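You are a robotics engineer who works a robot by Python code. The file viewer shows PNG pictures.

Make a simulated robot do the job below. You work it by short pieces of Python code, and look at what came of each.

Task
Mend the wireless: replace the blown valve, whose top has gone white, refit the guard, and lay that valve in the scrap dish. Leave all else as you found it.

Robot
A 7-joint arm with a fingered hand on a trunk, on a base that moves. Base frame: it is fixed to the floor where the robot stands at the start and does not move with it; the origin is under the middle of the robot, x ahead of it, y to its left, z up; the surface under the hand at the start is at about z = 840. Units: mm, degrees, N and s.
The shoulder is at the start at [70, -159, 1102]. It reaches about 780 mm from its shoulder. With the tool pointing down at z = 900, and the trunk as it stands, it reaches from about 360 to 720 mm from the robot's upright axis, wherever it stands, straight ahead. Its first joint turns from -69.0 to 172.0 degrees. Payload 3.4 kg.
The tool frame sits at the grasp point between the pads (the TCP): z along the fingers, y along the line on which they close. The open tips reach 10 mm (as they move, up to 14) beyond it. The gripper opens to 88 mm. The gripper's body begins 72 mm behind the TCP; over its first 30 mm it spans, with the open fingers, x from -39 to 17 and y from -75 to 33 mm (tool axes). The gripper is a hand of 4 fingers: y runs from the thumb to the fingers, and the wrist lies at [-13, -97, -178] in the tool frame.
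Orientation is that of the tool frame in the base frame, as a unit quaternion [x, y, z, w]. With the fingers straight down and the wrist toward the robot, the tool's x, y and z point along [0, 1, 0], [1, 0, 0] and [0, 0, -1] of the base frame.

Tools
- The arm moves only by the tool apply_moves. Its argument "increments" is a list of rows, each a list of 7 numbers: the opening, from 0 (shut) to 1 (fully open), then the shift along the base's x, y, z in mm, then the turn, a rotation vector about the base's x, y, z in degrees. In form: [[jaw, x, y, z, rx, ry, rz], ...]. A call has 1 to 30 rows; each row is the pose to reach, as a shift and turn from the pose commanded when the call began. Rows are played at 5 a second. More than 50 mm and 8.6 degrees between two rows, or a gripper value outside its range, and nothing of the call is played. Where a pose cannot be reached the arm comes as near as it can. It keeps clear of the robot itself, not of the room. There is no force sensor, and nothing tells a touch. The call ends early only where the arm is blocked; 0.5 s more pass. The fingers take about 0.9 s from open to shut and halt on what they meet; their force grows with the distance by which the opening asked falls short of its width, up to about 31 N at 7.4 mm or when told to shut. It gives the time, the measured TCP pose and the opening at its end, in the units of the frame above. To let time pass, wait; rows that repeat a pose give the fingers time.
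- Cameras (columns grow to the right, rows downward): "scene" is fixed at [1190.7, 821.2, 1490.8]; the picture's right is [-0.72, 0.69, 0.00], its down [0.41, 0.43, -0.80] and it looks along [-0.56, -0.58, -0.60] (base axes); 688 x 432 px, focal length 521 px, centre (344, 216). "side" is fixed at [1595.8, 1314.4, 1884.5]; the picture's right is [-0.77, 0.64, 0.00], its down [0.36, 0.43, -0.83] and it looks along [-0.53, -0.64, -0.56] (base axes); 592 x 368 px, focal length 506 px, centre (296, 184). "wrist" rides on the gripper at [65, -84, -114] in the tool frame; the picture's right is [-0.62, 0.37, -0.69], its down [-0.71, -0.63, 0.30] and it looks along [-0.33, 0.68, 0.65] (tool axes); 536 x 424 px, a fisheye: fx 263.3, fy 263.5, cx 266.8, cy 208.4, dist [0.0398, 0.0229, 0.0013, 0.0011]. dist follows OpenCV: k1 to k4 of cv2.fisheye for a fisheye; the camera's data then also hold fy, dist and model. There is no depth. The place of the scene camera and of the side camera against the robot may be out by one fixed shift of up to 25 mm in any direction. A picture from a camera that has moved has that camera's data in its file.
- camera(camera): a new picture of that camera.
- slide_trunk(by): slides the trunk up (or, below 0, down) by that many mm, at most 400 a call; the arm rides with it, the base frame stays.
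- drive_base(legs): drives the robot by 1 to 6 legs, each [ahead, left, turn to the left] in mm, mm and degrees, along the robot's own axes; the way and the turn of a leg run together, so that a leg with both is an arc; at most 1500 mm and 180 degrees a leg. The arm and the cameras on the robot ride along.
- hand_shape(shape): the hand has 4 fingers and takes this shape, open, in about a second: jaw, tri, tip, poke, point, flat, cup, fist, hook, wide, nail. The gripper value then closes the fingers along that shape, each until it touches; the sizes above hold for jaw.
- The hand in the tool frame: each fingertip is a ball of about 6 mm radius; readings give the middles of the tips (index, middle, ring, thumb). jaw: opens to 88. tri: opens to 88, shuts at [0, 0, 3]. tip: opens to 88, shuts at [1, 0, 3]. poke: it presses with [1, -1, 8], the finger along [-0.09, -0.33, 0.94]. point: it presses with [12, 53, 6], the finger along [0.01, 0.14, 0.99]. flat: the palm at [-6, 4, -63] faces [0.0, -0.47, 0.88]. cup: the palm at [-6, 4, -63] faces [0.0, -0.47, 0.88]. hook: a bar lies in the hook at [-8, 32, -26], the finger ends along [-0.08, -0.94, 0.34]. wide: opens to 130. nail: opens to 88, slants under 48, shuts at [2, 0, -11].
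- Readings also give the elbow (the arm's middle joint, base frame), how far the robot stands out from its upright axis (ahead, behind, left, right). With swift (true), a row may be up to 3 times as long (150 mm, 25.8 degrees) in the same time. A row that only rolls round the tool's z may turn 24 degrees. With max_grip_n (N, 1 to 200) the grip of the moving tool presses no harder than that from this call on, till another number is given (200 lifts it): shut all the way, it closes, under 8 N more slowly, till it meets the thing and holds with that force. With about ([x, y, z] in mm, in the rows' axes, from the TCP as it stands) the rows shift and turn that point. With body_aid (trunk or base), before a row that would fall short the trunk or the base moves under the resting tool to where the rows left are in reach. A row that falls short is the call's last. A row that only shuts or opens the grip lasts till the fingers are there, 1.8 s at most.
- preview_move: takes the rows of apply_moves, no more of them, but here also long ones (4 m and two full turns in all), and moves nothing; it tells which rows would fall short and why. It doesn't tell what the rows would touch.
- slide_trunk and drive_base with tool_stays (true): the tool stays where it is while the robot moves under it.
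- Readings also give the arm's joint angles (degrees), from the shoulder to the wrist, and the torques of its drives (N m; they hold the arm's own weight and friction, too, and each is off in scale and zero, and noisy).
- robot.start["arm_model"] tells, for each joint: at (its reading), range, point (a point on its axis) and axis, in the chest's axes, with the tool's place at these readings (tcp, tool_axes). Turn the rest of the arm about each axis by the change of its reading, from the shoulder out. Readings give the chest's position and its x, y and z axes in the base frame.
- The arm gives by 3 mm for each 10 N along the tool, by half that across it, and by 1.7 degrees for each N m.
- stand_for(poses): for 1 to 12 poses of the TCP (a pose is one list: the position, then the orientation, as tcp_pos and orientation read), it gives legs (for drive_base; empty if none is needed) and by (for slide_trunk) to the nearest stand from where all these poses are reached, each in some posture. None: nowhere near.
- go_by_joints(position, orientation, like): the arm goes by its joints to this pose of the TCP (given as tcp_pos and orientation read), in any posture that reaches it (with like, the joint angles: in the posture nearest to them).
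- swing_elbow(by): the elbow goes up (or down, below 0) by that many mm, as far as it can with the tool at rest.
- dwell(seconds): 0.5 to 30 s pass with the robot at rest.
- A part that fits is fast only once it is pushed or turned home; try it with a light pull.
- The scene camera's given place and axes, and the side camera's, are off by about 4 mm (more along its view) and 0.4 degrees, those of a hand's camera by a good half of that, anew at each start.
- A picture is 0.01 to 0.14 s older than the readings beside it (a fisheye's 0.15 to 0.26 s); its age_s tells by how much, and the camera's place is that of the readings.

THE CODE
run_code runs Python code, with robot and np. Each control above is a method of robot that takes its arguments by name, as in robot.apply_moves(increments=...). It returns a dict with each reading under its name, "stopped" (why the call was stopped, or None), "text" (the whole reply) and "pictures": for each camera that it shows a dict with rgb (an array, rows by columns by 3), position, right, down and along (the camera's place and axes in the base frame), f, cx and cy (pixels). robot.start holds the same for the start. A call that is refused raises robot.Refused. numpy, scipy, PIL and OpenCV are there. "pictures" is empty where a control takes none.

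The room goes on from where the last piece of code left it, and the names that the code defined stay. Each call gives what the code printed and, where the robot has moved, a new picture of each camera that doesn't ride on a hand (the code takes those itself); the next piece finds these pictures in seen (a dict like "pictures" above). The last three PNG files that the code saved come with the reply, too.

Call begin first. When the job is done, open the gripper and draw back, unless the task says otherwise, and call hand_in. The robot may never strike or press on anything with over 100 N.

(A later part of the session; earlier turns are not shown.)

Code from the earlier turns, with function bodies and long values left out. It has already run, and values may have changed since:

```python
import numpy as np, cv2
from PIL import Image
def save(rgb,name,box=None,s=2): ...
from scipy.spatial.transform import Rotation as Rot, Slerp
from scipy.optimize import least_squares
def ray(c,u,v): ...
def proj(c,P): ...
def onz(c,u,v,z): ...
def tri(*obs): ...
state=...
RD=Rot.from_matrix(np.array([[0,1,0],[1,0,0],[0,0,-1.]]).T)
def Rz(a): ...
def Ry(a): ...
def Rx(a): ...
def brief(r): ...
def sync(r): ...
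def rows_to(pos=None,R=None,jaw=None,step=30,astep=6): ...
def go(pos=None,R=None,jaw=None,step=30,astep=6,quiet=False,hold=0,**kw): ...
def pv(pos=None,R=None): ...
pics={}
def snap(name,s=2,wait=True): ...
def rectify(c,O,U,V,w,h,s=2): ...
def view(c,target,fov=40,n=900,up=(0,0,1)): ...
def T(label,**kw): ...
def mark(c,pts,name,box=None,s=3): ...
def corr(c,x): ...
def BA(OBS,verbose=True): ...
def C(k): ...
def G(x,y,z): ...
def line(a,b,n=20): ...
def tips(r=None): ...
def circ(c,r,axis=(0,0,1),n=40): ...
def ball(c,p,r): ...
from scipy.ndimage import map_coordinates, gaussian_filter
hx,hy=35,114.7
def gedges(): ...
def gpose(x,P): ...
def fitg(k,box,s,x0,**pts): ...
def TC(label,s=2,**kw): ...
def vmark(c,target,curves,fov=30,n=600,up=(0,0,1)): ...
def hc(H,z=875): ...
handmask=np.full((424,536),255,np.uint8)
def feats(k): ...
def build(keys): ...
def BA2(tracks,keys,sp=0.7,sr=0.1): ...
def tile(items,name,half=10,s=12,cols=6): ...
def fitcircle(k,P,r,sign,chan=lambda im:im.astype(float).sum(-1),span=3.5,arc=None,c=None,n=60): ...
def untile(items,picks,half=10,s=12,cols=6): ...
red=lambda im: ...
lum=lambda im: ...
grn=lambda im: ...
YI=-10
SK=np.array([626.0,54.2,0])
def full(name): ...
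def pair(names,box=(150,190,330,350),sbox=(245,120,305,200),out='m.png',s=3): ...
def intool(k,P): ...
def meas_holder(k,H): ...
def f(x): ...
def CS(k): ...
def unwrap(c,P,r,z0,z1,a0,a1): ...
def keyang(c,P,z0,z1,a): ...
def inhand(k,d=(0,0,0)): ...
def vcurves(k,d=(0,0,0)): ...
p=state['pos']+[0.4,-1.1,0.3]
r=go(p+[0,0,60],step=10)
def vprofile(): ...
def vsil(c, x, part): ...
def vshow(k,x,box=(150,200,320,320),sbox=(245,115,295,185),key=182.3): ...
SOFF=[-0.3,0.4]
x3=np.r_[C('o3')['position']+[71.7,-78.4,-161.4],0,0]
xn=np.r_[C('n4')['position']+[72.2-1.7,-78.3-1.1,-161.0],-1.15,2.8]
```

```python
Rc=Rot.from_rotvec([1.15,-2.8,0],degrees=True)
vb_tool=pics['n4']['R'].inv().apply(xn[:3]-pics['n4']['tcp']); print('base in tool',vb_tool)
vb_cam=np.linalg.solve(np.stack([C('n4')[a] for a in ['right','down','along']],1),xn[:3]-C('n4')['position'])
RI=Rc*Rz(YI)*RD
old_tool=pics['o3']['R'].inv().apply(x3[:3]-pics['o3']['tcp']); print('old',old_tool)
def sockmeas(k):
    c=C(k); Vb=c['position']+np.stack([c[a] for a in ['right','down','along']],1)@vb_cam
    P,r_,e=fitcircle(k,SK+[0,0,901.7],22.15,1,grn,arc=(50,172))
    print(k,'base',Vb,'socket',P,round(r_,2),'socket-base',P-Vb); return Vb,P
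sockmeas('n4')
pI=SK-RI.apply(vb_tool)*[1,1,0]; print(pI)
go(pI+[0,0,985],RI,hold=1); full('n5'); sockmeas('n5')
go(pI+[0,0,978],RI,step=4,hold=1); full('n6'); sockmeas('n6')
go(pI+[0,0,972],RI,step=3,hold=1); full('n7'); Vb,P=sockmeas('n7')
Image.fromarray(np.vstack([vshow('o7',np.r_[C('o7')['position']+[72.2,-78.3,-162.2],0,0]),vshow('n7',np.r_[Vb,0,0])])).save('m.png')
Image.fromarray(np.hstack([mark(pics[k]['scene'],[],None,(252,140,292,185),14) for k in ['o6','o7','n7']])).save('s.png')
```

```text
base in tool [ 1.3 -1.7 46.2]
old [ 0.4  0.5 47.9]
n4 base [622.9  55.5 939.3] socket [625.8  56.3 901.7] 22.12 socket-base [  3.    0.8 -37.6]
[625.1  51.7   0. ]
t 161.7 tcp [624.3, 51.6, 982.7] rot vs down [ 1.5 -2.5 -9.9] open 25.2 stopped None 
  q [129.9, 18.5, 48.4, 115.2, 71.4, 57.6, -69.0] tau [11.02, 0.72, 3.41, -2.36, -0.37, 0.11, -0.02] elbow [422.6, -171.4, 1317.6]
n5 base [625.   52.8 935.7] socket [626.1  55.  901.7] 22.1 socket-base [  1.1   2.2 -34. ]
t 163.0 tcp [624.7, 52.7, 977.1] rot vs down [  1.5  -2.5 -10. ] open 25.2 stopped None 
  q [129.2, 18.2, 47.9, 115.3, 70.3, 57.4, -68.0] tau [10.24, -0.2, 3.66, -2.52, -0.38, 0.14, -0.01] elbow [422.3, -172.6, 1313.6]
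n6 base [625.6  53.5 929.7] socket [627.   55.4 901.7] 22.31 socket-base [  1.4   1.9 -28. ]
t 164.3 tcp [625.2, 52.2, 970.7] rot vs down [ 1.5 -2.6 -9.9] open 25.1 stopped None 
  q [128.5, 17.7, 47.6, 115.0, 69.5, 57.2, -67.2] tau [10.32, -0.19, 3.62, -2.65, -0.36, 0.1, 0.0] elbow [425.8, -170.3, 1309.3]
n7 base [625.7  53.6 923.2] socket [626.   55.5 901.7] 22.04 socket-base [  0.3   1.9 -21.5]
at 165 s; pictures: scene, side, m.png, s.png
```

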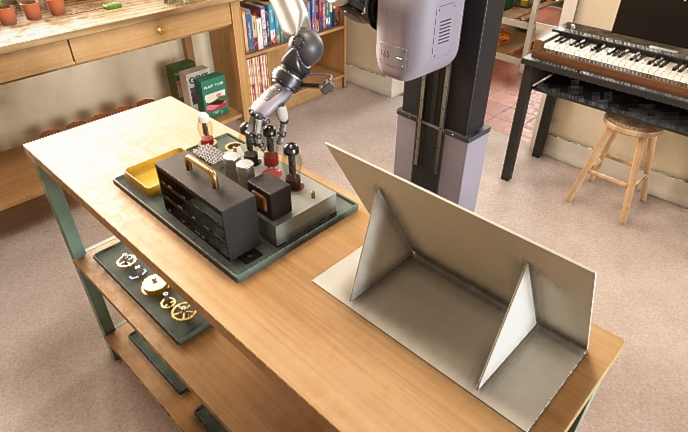

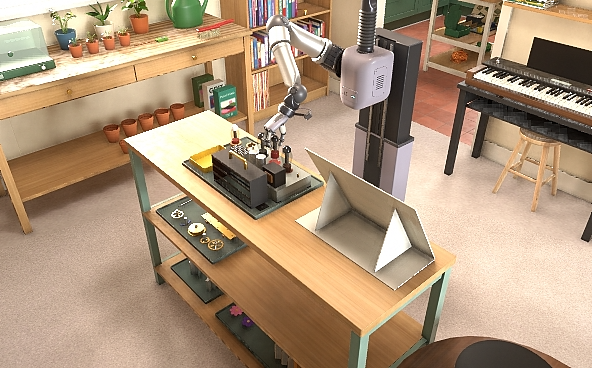

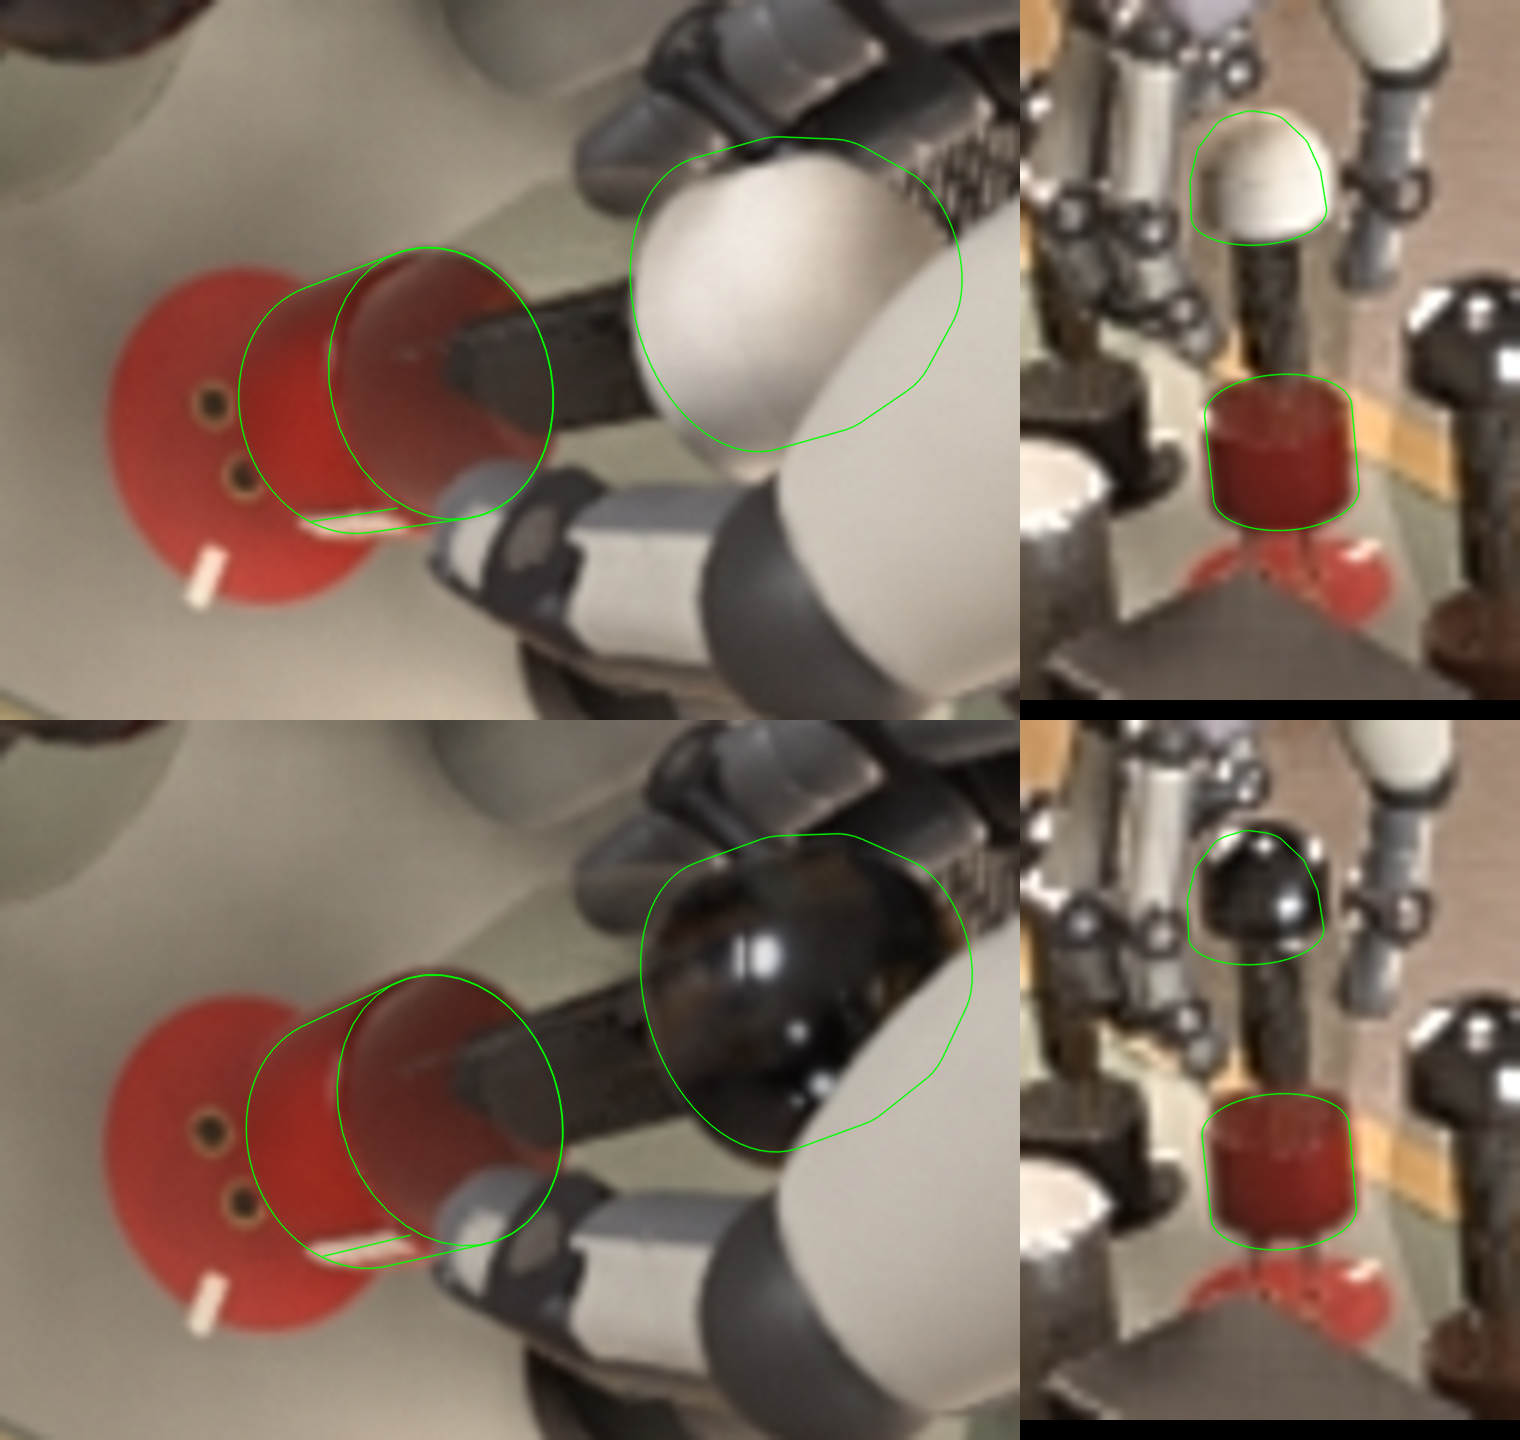

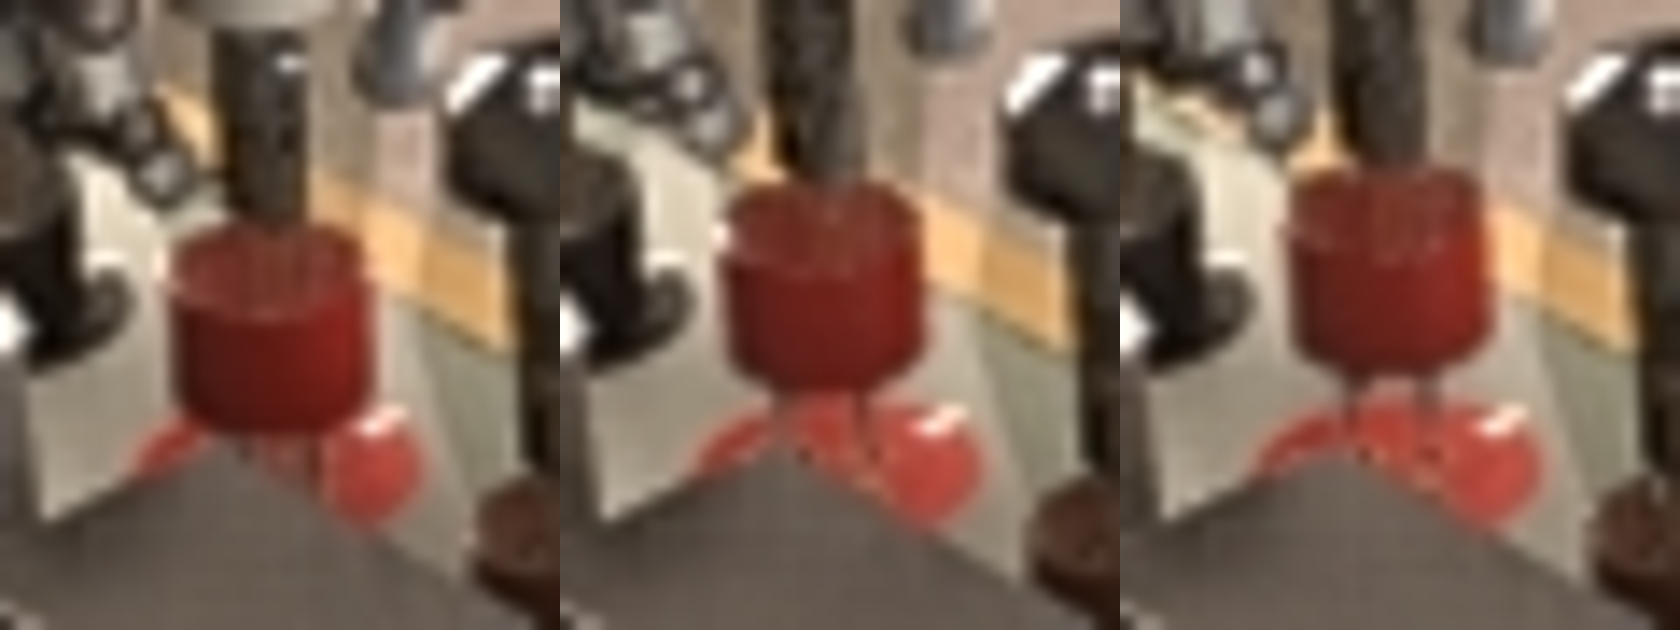

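```python
pI=pI+[1.3,1.5,0]
go(pI+[0,0,969],step=3,hold=1); full('n8'); sockmeas('n8')
done=['n8']
for z in [966,963,960,957]:
    r=go(pI+[0,0,z],step=1.5,hold=1); 
    if r['joint torques'][0]<8.6: print('contact'); break
full('n9'); sockmeas('n9'); 
pair(['o5','n8','n9'],sbox=(245,120,305,200))
```

```text
t 165.7 tcp [626.8, 51.9, 968.4] rot vs down [ 1.5 -2.5 -9.9] open 25.1 stopped None 
  q [128.0, 17.4, 47.4, 114.6, 69.1, 57.1, -67.1] tau [10.44, -0.28, 3.5, -2.79, -0.37, 0.13, 0.0] elbow [427.3, -168.0, 1309.7]
n8 base [628.4  54.7 920.6] socket [627.   56.  901.7] 22.06 socket-base [ -1.5   1.3 -18.9]
t 167.0 tcp [627.0, 52.7, 966.7] rot vs down [  1.5  -2.5 -10. ] open 25.1 stopped None 
  q [127.6, 17.3, 47.3, 114.5, 68.6, 57.0, -66.6] tau [10.4, -0.21, 3.56, -2.51, -0.37, 0.14, 0.01] elbow [426.9, -168.2, 1304.1]
t 167.8 tcp [626.5, 53.4, 961.9] rot vs down [  1.5  -2.5 -10. ] open 25.2 stopped None 
  q [127.3, 17.1, 47.1, 114.5, 68.2, 56.9, -66.2] tau [10.47, -0.18, 3.48, -2.43, -0.38, 0.17, 0.01] elbow [430.0, -169.1, 1304.1]
t 168.5 tcp [627.3, 53.6, 959.5] rot vs down [  1.5  -2.5 -10. ] open 25.2 stopped None 
  q [126.8, 16.8, 46.9, 114.3, 67.6, 56.8, -65.7] tau [10.48, -0.05, 3.82, -2.67, -0.37, 0.12, 0.01] elbow [432.9, -164.6, 1306.1]
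t 169.4 tcp [626.3, 52.7, 956.6] rot vs down [ 1.5 -2.5 -9.9] open 25.2 stopped None 
  q [126.5, 16.7, 46.6, 114.5, 67.0, 56.7, -65.2] tau [10.59, 0.59, 3.41, -2.12, -0.37, 0.19, 0.0] elbow [431.0, -162.7, 1302.3]
n9 base [628.4  54.2 909.1] socket [627.7  55.1 901.7] 22.24 socket-base [-0.7  0.9 -7.4]
at 170 s; pictures: scene, side, m.png
```

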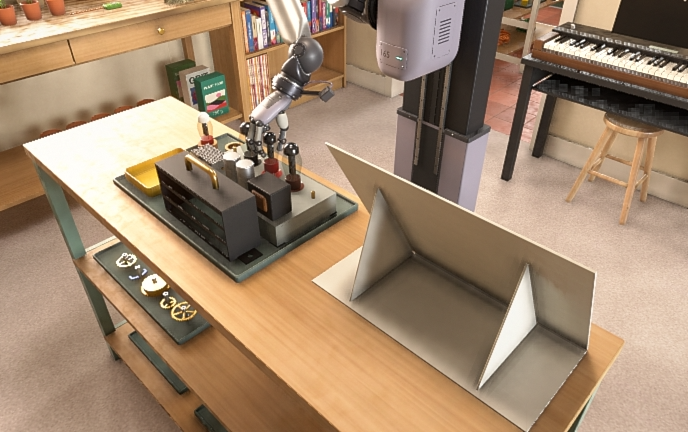

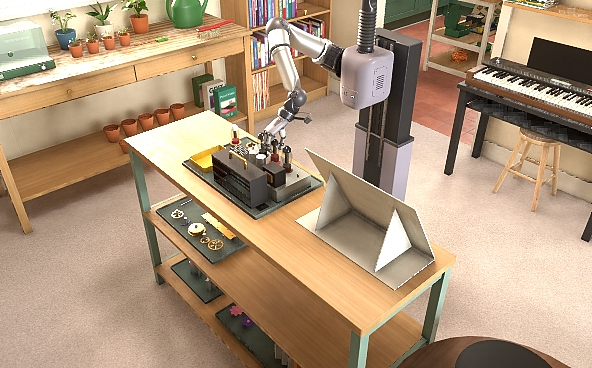

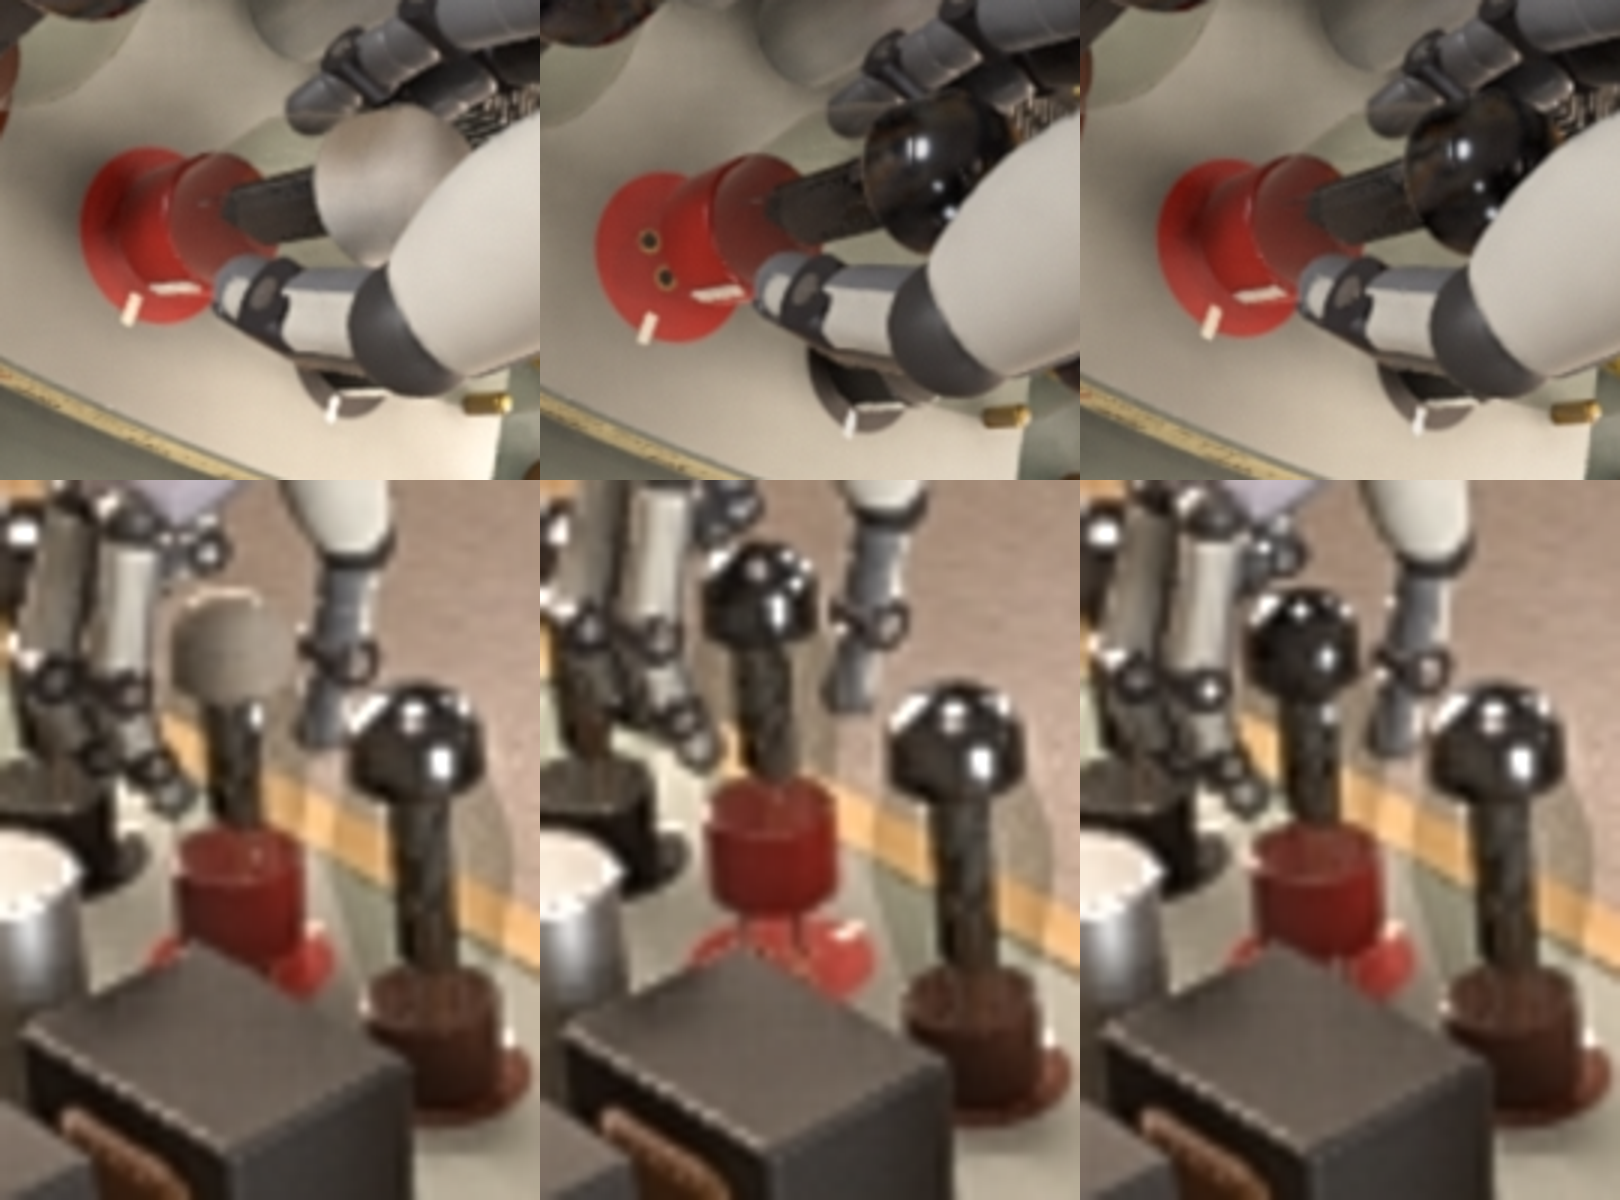

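```python
for z in [954.5,952.5,951,949.5,948,946.5,945]:
    r=go(pI+[0,0,z],step=1.5,hold=1,quiet=True); print(z,r['tcp_pos'],r['joint torques'],r['opening'])
    if r['joint torques'][0]<4.0: print('force'); break
full('n10'); sockmeas('n10'); print(r['fingertips'])
pair(['o3','n9','n10'],sbox=(245,120,305,200))
```

```text
954.5 [626.3, 53.5, 954.7] [10.43, -0.12, 3.46, -2.51, -0.39, 0.14, -0.01] 25.1
952.5 [625.5, 52.7, 951.5] [9.63, -0.39, 2.98, -1.71, -0.2, 0.11, -0.02] 25.2
951 [625.9, 51.9, 950.2] [9.04, -0.49, 2.91, -1.4, -0.05, 0.11, -0.06] 25.2
949.5 [625.5, 52.9, 950.6] [7.96, -0.61, 2.14, -1.82, 0.15, -0.03, -0.13] 25.2
948 [625.9, 53.7, 951.0] [7.52, -0.76, 1.87, -1.55, 0.23, -0.08, -0.12] 25.2
946.5 [625.9, 52.5, 949.4] [7.54, -0.1, 1.43, -0.73, 0.19, -0.12, -0.1] 25.5
945 [626.6, 53.4, 948.1] [6.33, -0.44, 1.08, -0.78, 0.31, -0.12, -0.08] 24.9
n10 base [625.9  54.4 900.9] socket [624.8  55.9 901.7] 21.96 socket-base [-1.2  1.6  0.8]
[[7.3, 19.4, 3.7], [-6.8, 17.9, 2.7], [-21.0, -4.2, -55.0], [1.1, -20.5, 2.0]]
at 175 s; pictures: scene, side, m.png
```

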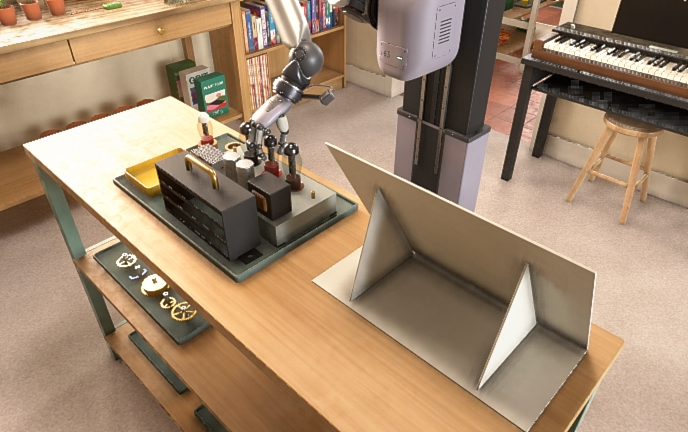

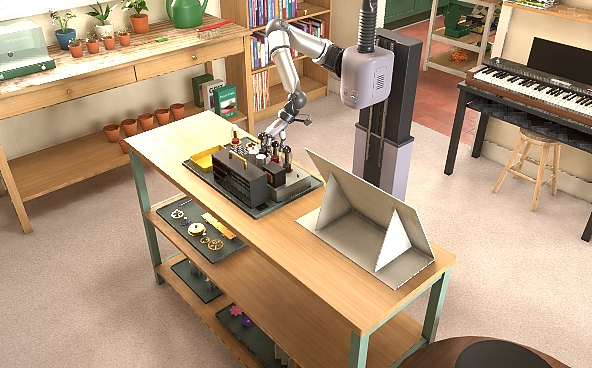

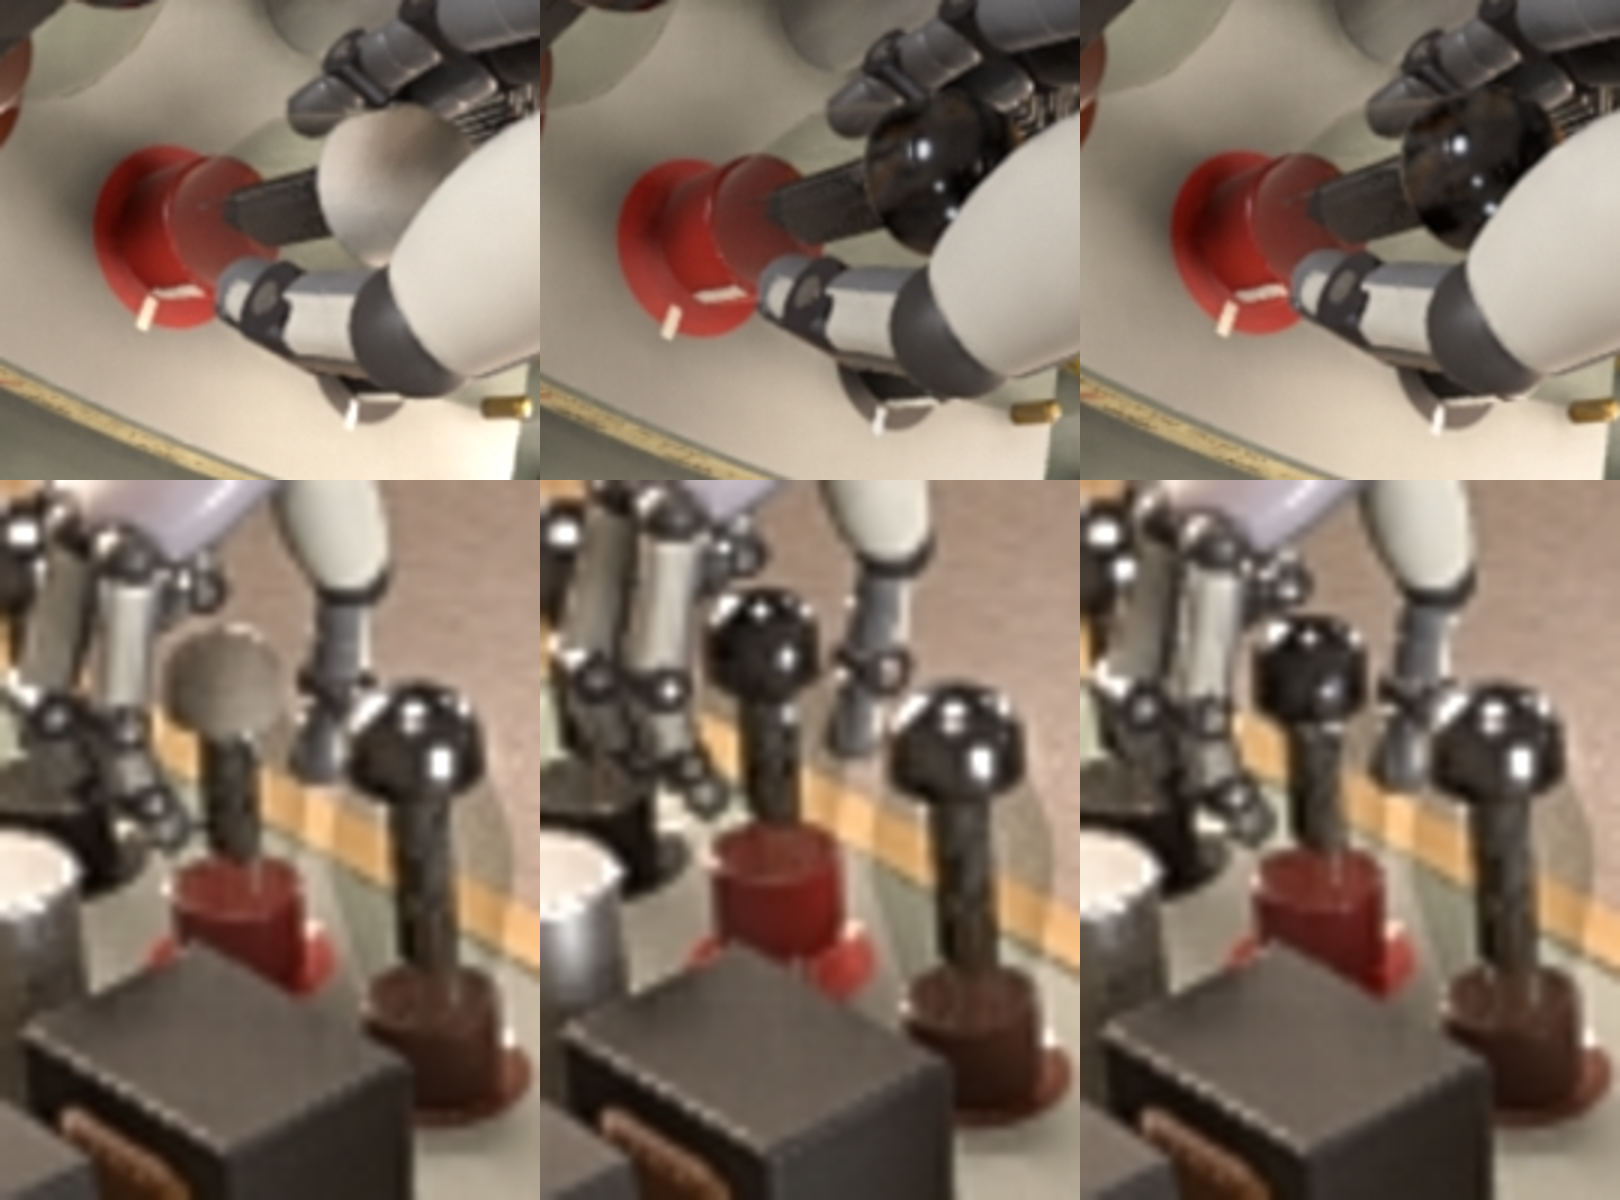

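```python
go(hold=2,max_grip_n=30,quiet=True)
for z in [943.5,942,940.5,939]:
    r=go(pI+[0,0,z],step=1.5,hold=1,quiet=True); print(z,r['tcp_pos'],r['joint torques'],r['opening'])
    full('n_%d'%z)
    if r['joint torques'][0]<1.5: print('force'); break
full('n11'); sockmeas('n11'); print(r['fingertips'])
pair(['o3','n10','n11'],sbox=(245,120,305,200))
```

```text
943.5 [626.8, 52.8, 945.2] [7.55, -0.58, 1.8, -1.54, 0.17, -0.06, -0.13] 22.5
942 [627.2, 52.4, 945.1] [6.57, -0.44, 1.18, -1.29, 0.3, -0.03, -0.1] 22.9
940.5 [627.1, 52.7, 944.9] [5.51, -1.22, 1.1, -0.21, 0.58, 0.01, -0.04] 23.2
939 [627.0, 52.9, 944.7] [3.62, -1.27, -0.17, 0.98, 0.92, -0.19, -0.14] 23.3
n11 base [627.7  55.  897.7] socket [625.2  55.8 901.7] 21.95 socket-base [-2.6  0.8  4. ]
[[3.7, 19.1, 3.3], [-9.8, 18.0, 2.9], [-21.0, -4.2, -55.0], [-0.4, -21.8, 1.9]]
at 181 s; pictures: scene, side, m.png
```

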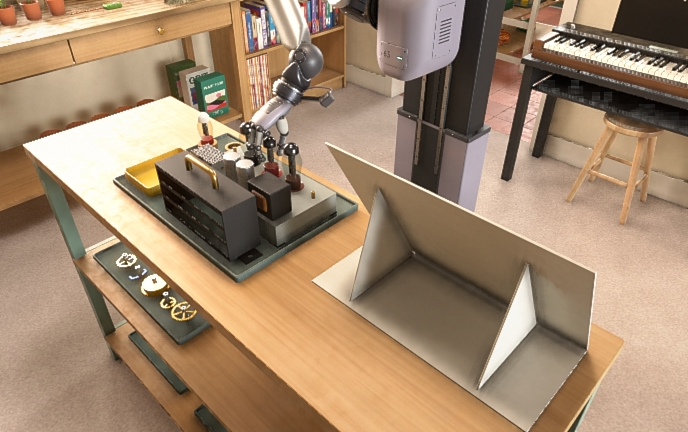

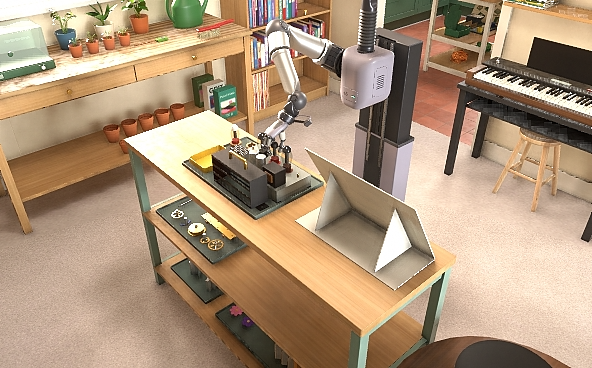

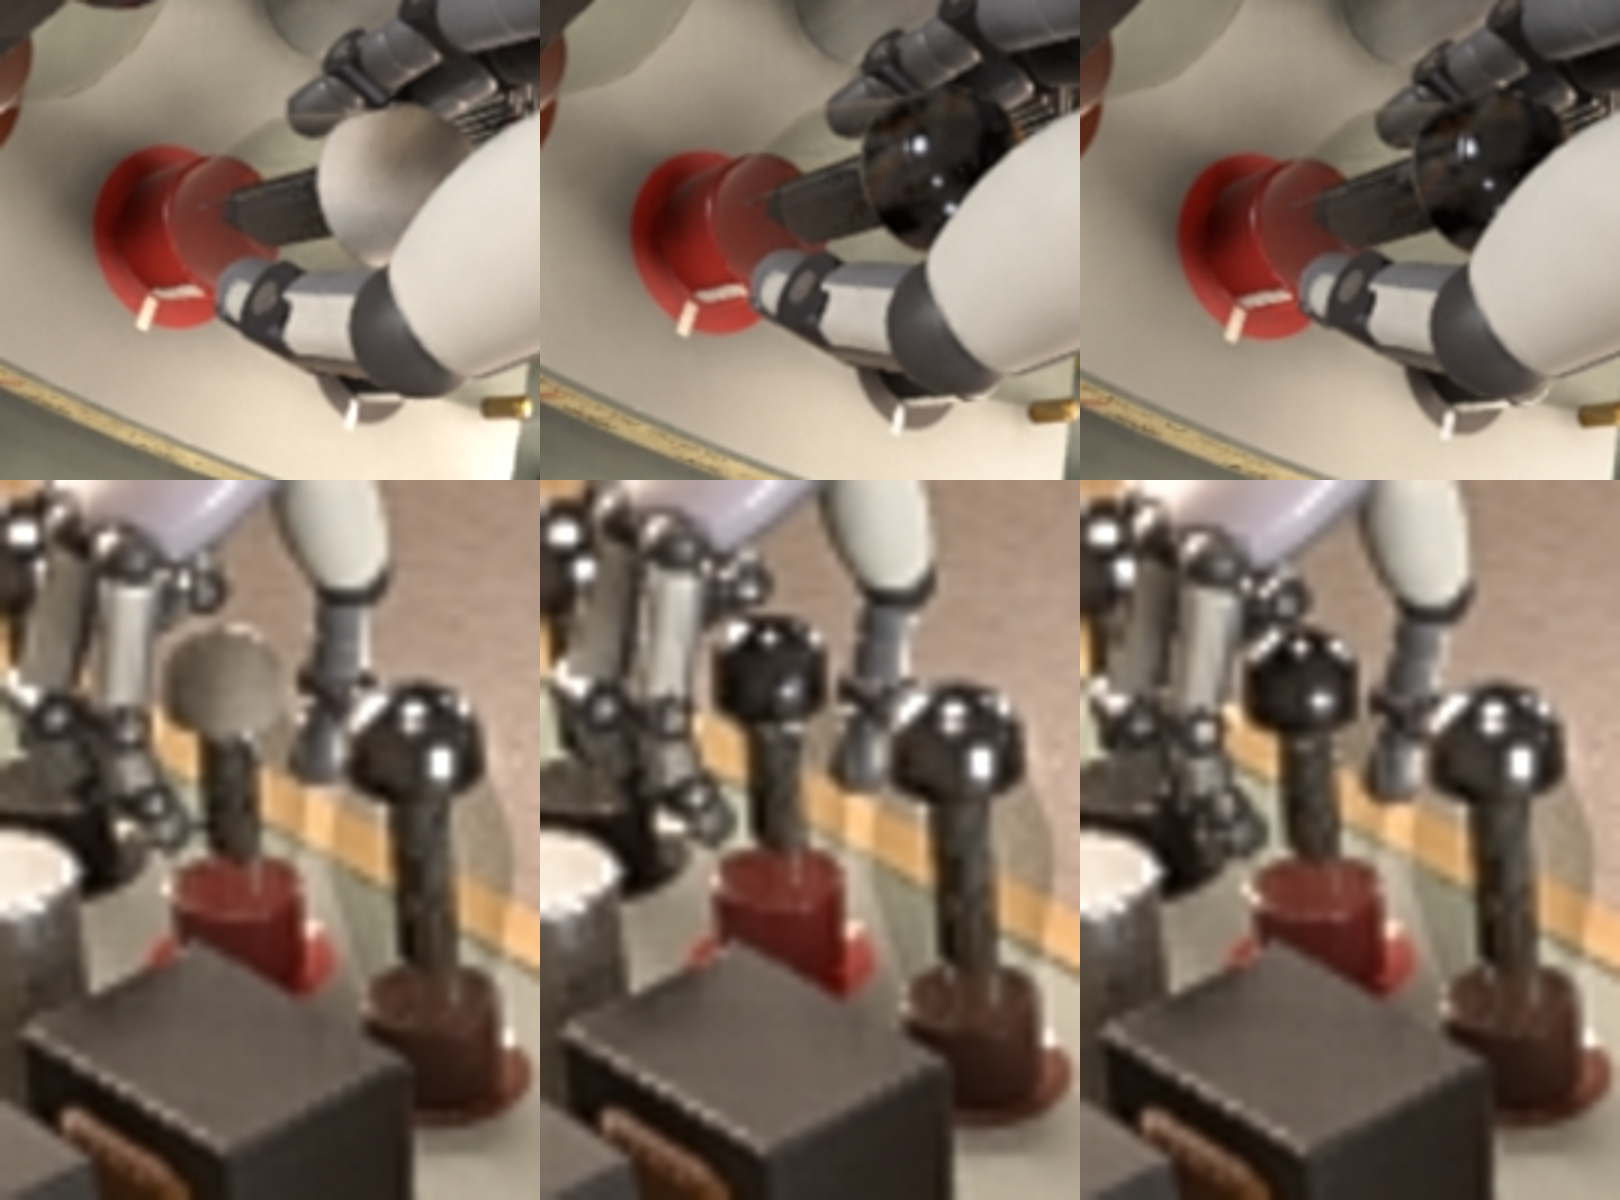

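```python
for z in [943,945.5,947,948.3]:
    r=go(pI+[0,0,z],step=2,hold=1,quiet=True); print(z,r['tcp_pos'],r['joint torques'],r['opening'])
full('n12')
for z in [944,941.5,945]:
    r=go(pI+[0,0,z],step=2,hold=1,quiet=True); print(z,r['tcp_pos'],r['joint torques'],r['opening'])
go(jaw=0.45,quiet=True); go(jaw=0.64,quiet=True)
go(pI+[-2,0,1040],step=12,quiet=True)
go([520,0,1040],Rz(2)*RD,jaw=0.8,quiet=True)
go([529,10.5,941],Rz(2)*RD,quiet=True); full('v3')
pair(['o3','n12','v3'],sbox=(245,120,305,200))
Image.fromarray(np.hstack([view(C(k),SK+[0,0,940],30,750)['rgb'] for k in ['v2','v3']])).save('v.png')
```

```text
943 [627.6, 53.0, 946.0] [7.18, -0.1, 1.2, 0.25, 0.67, 0.06, -0.24] 23.2
945.5 [627.5, 52.9, 946.4] [9.66, 0.48, 2.37, -0.86, 0.19, 0.25, -0.17] 23.0
947 [626.5, 52.6, 947.1] [10.62, 0.84, 2.87, -1.05, 0.09, 0.42, -0.21] 23.0
948.3 [626.5, 52.8, 947.3] [12.13, 0.1, 3.86, -2.32, -0.27, 0.35, -0.17] 22.9
944 [626.8, 53.1, 946.9] [9.04, 0.37, 2.13, -2.28, -0.15, 0.19, -0.17] 23.0
941.5 [627.4, 54.0, 945.8] [7.51, 0.19, 1.04, -0.79, 0.27, 0.0, -0.24] 22.7
945 [627.4, 53.9, 946.0] [8.61, 0.24, 2.1, -0.67, 0.27, 0.16, -0.18] 22.7
at 194 s; pictures: scene, side, m.png, v.png
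```

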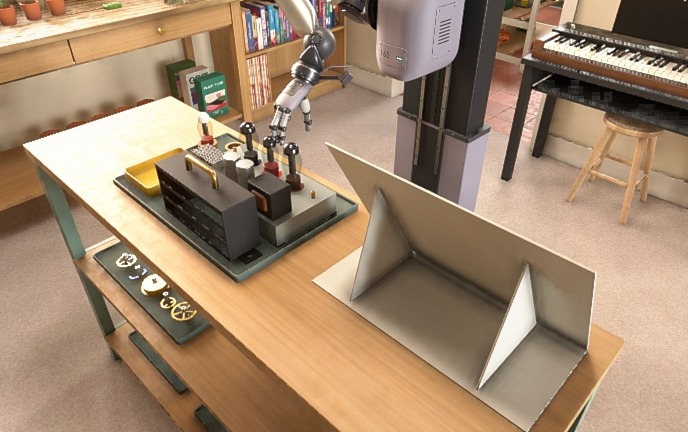

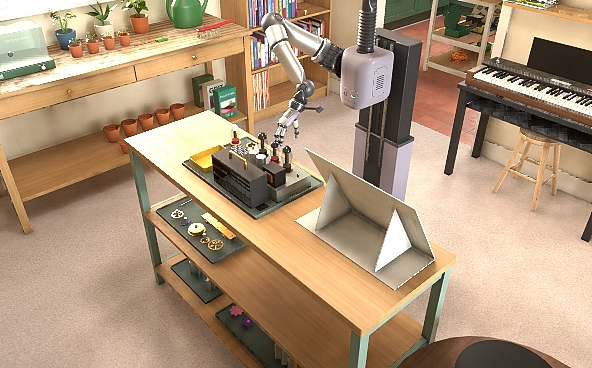

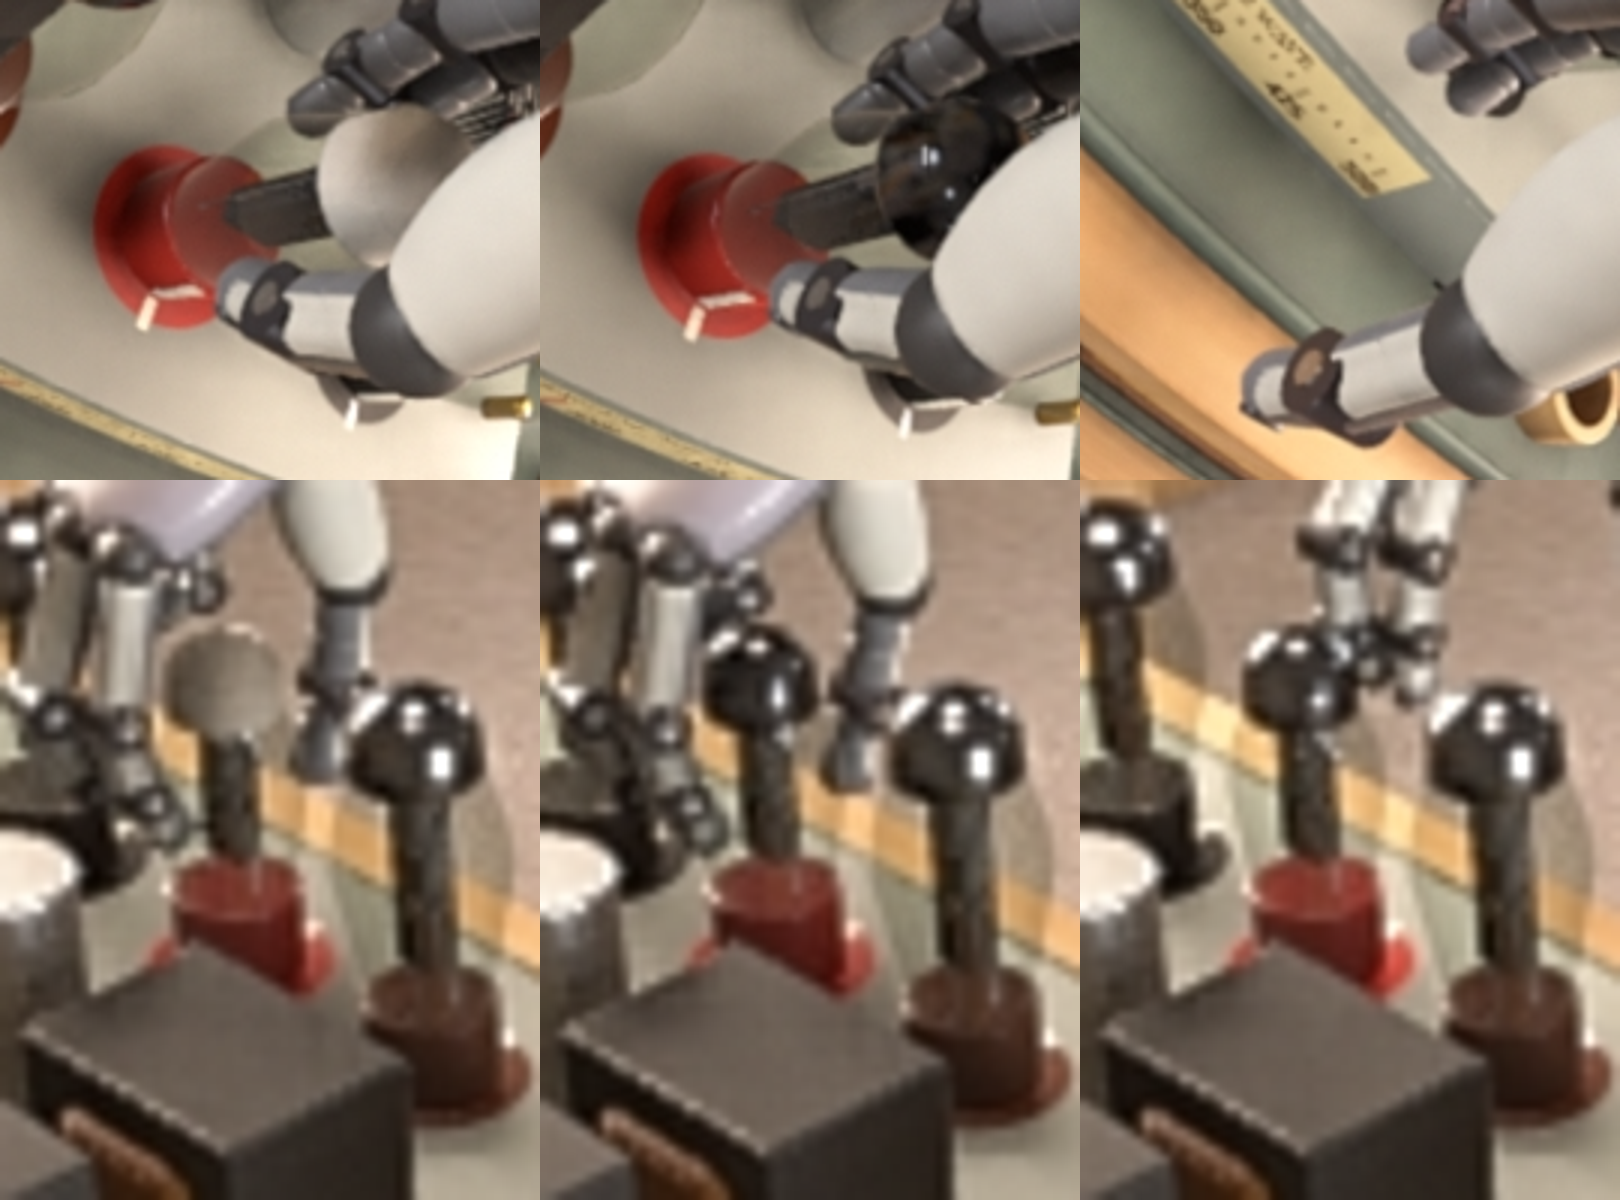

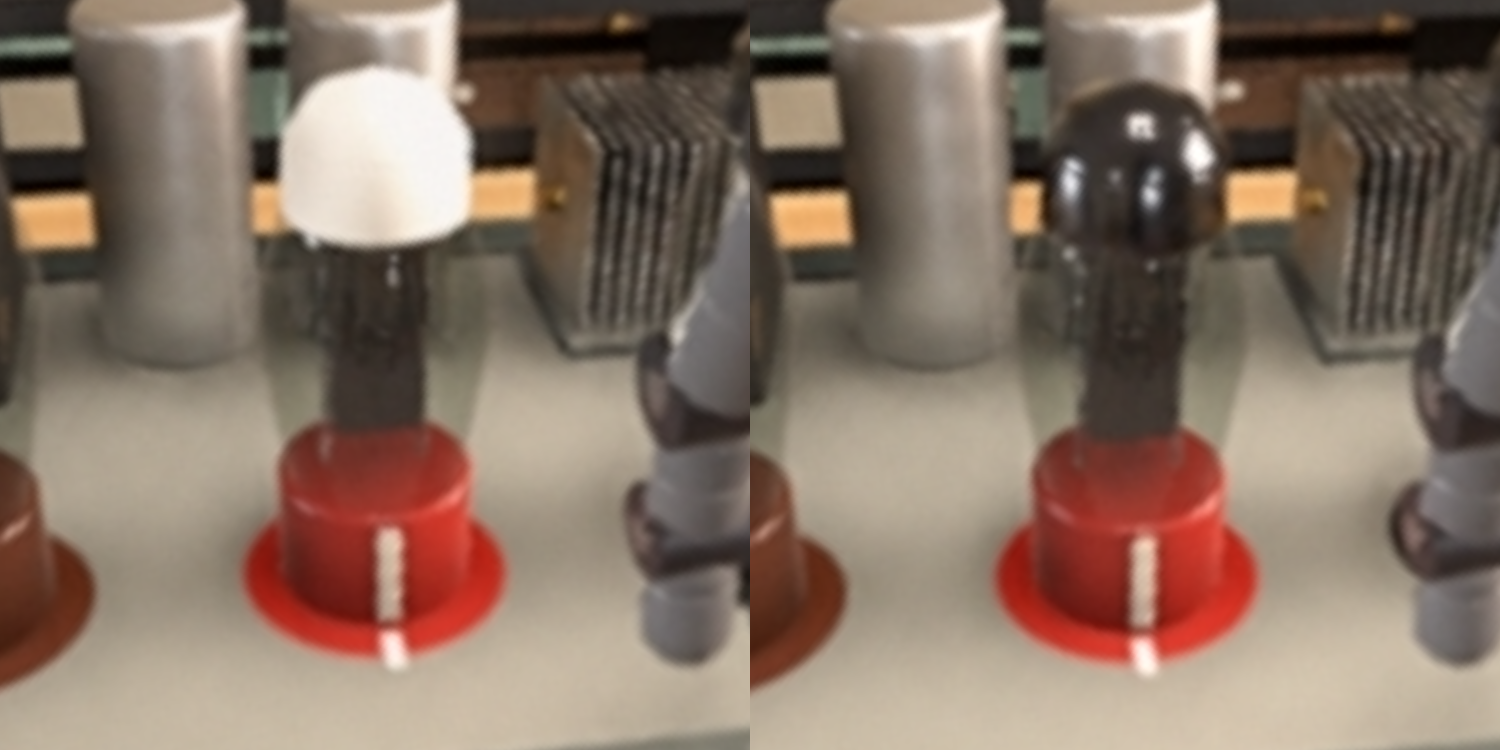

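```python
go([529,10,1060],quiet=True)
r=robot.hand_shape(shape='jaw'); state['last']=r
go([640,150,1060],Rz(-5)*RD,jaw=0.5,quiet=True); snap('g1',0)
go([790,65,1050],Rz(1)*RD,quiet=True); snap('g2',0)
def edgefit(ks,x0,free=(0,1,2,3,4,5),span=4,extra=None,show=None):
    # fit the guard's pose to strong edges; ks: picture names
    x=np.array(x0,float)
    E=[line([-hx,-hy+5,0],[-hx,hy-5,0],30)][:0]+[line([hx,-hy+4,0],[hx,hy-4,0],50),line([-hx+4,hy,0],[hx-4,hy,0],20),line([-hx+4,-hy,0],[hx-4,-hy,0],20),
       line([-hx,-hy,-4],[-hx,-hy,-110],25),line([-hx,hy,-4],[-hx,hy,-110],15),line([-hx,-hy+4,-114],[-hx,hy-4,-114],50)]
    for it in range(4):
        obs=[]
        for k in ks:
            c=C(k); g=gaussian_filter(np.log(lum(c['rgb'])+15),0.6)
            for e in E:
                uv=proj(c,gpose(x,e)); t=np.gradient(uv,axis=0); t/=np.linalg.norm(t,axis=1)[:,None]; nrm=np.stack([-t[:,1],t[:,0]],1)
                cen=proj(c,gpose(x,[0,0,-40])); 
                if ((uv-cen)*nrm).sum()<0: nrm=-nrm
                ss=np.arange(-span,span+.01,0.2); Q=uv[:,None]+ss[None,:,None]*nrm[:,None]
                v=map_coordinates(g,[Q[...,1],Q[...,0]],order=3,mode='nearest'); d=np.gradient(v,axis=1)/0.2; j=d.argmax(1)
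                for i in range(len(e)):
                    u=np.round(uv[i]).astype(int)
                    if 3<u[0]<533 and 3<u[1]<421 and handmask[u[1],u[0]] and d[i,j[i]]>0.09 and 0<j[i]<len(ss)-1: obs.append((k,e[i],Q[i,j[i]],nrm[i]))
        cs={k:C(k) for k in ks}; K=np.array([o[0] for o in obs]);Pm=np.array([o[1] for o in obs]);U=np.array([o[2] for o in obs]);N=np.array([o[3] for o in obs])
        def f(y):
            xx=x.copy();xx[list(free)]=y; Pw=gpose(xx,Pm); r=np.zeros(len(obs))
            for k in ks: m=K==k; r[m]=((proj(cs[k],Pw[m])-U[m])*N[m]).sum(1)
            return r
        s=least_squares(f,x[list(free)],loss='cauchy',f_scale=0.4); x[list(free)]=s.x; span=max(2,span*0.7)
    with np.printoptions(precision=2): print(ks,'fit',x,'n',len(obs),'med',round(np.median(abs(s.fun)),2))
    return x
gref=edgefit(['h1'],[627.1,54,1013.2,0,0,2]); gref0=edgefit(['h0'],[627.1,54,1013.2,0,0,2]); grefc=edgefit(['c1','c2','a1','h0','h1'],[627.1,54,1013.2,0,0,2])
gp=edgefit(['g1','g2','q1','v1'],[791,64.5,964,0,0,0.6],span=6)
Image.fromarray(np.hstack([mark(C(k),[gpose(gp,e) for e in gedges()],None,(0,40,380,424),2) for k in ['g1','g2']])).save('m.png')
```

```text
['h1'] fit [ 626.46   54.15 1015.58    0.31    0.1     2.15] n 138 med 0.17
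['h0'] fit [ 626.79   54.35 1014.96    0.59    0.22    2.12] n 116 med 0.19
['c1', 'c2', 'a1', 'h0', 'h1'] fit [ 626.68   54.62 1014.87   -0.2     0.22    2.08] n 544 med 0.21
['g1', 'g2', 'q1', 'v1'] fit [791.79  63.4  964.79   0.28   0.44   0.94] n 368 med 0.36
at 201 s; pictures: scene, side, m.png
```

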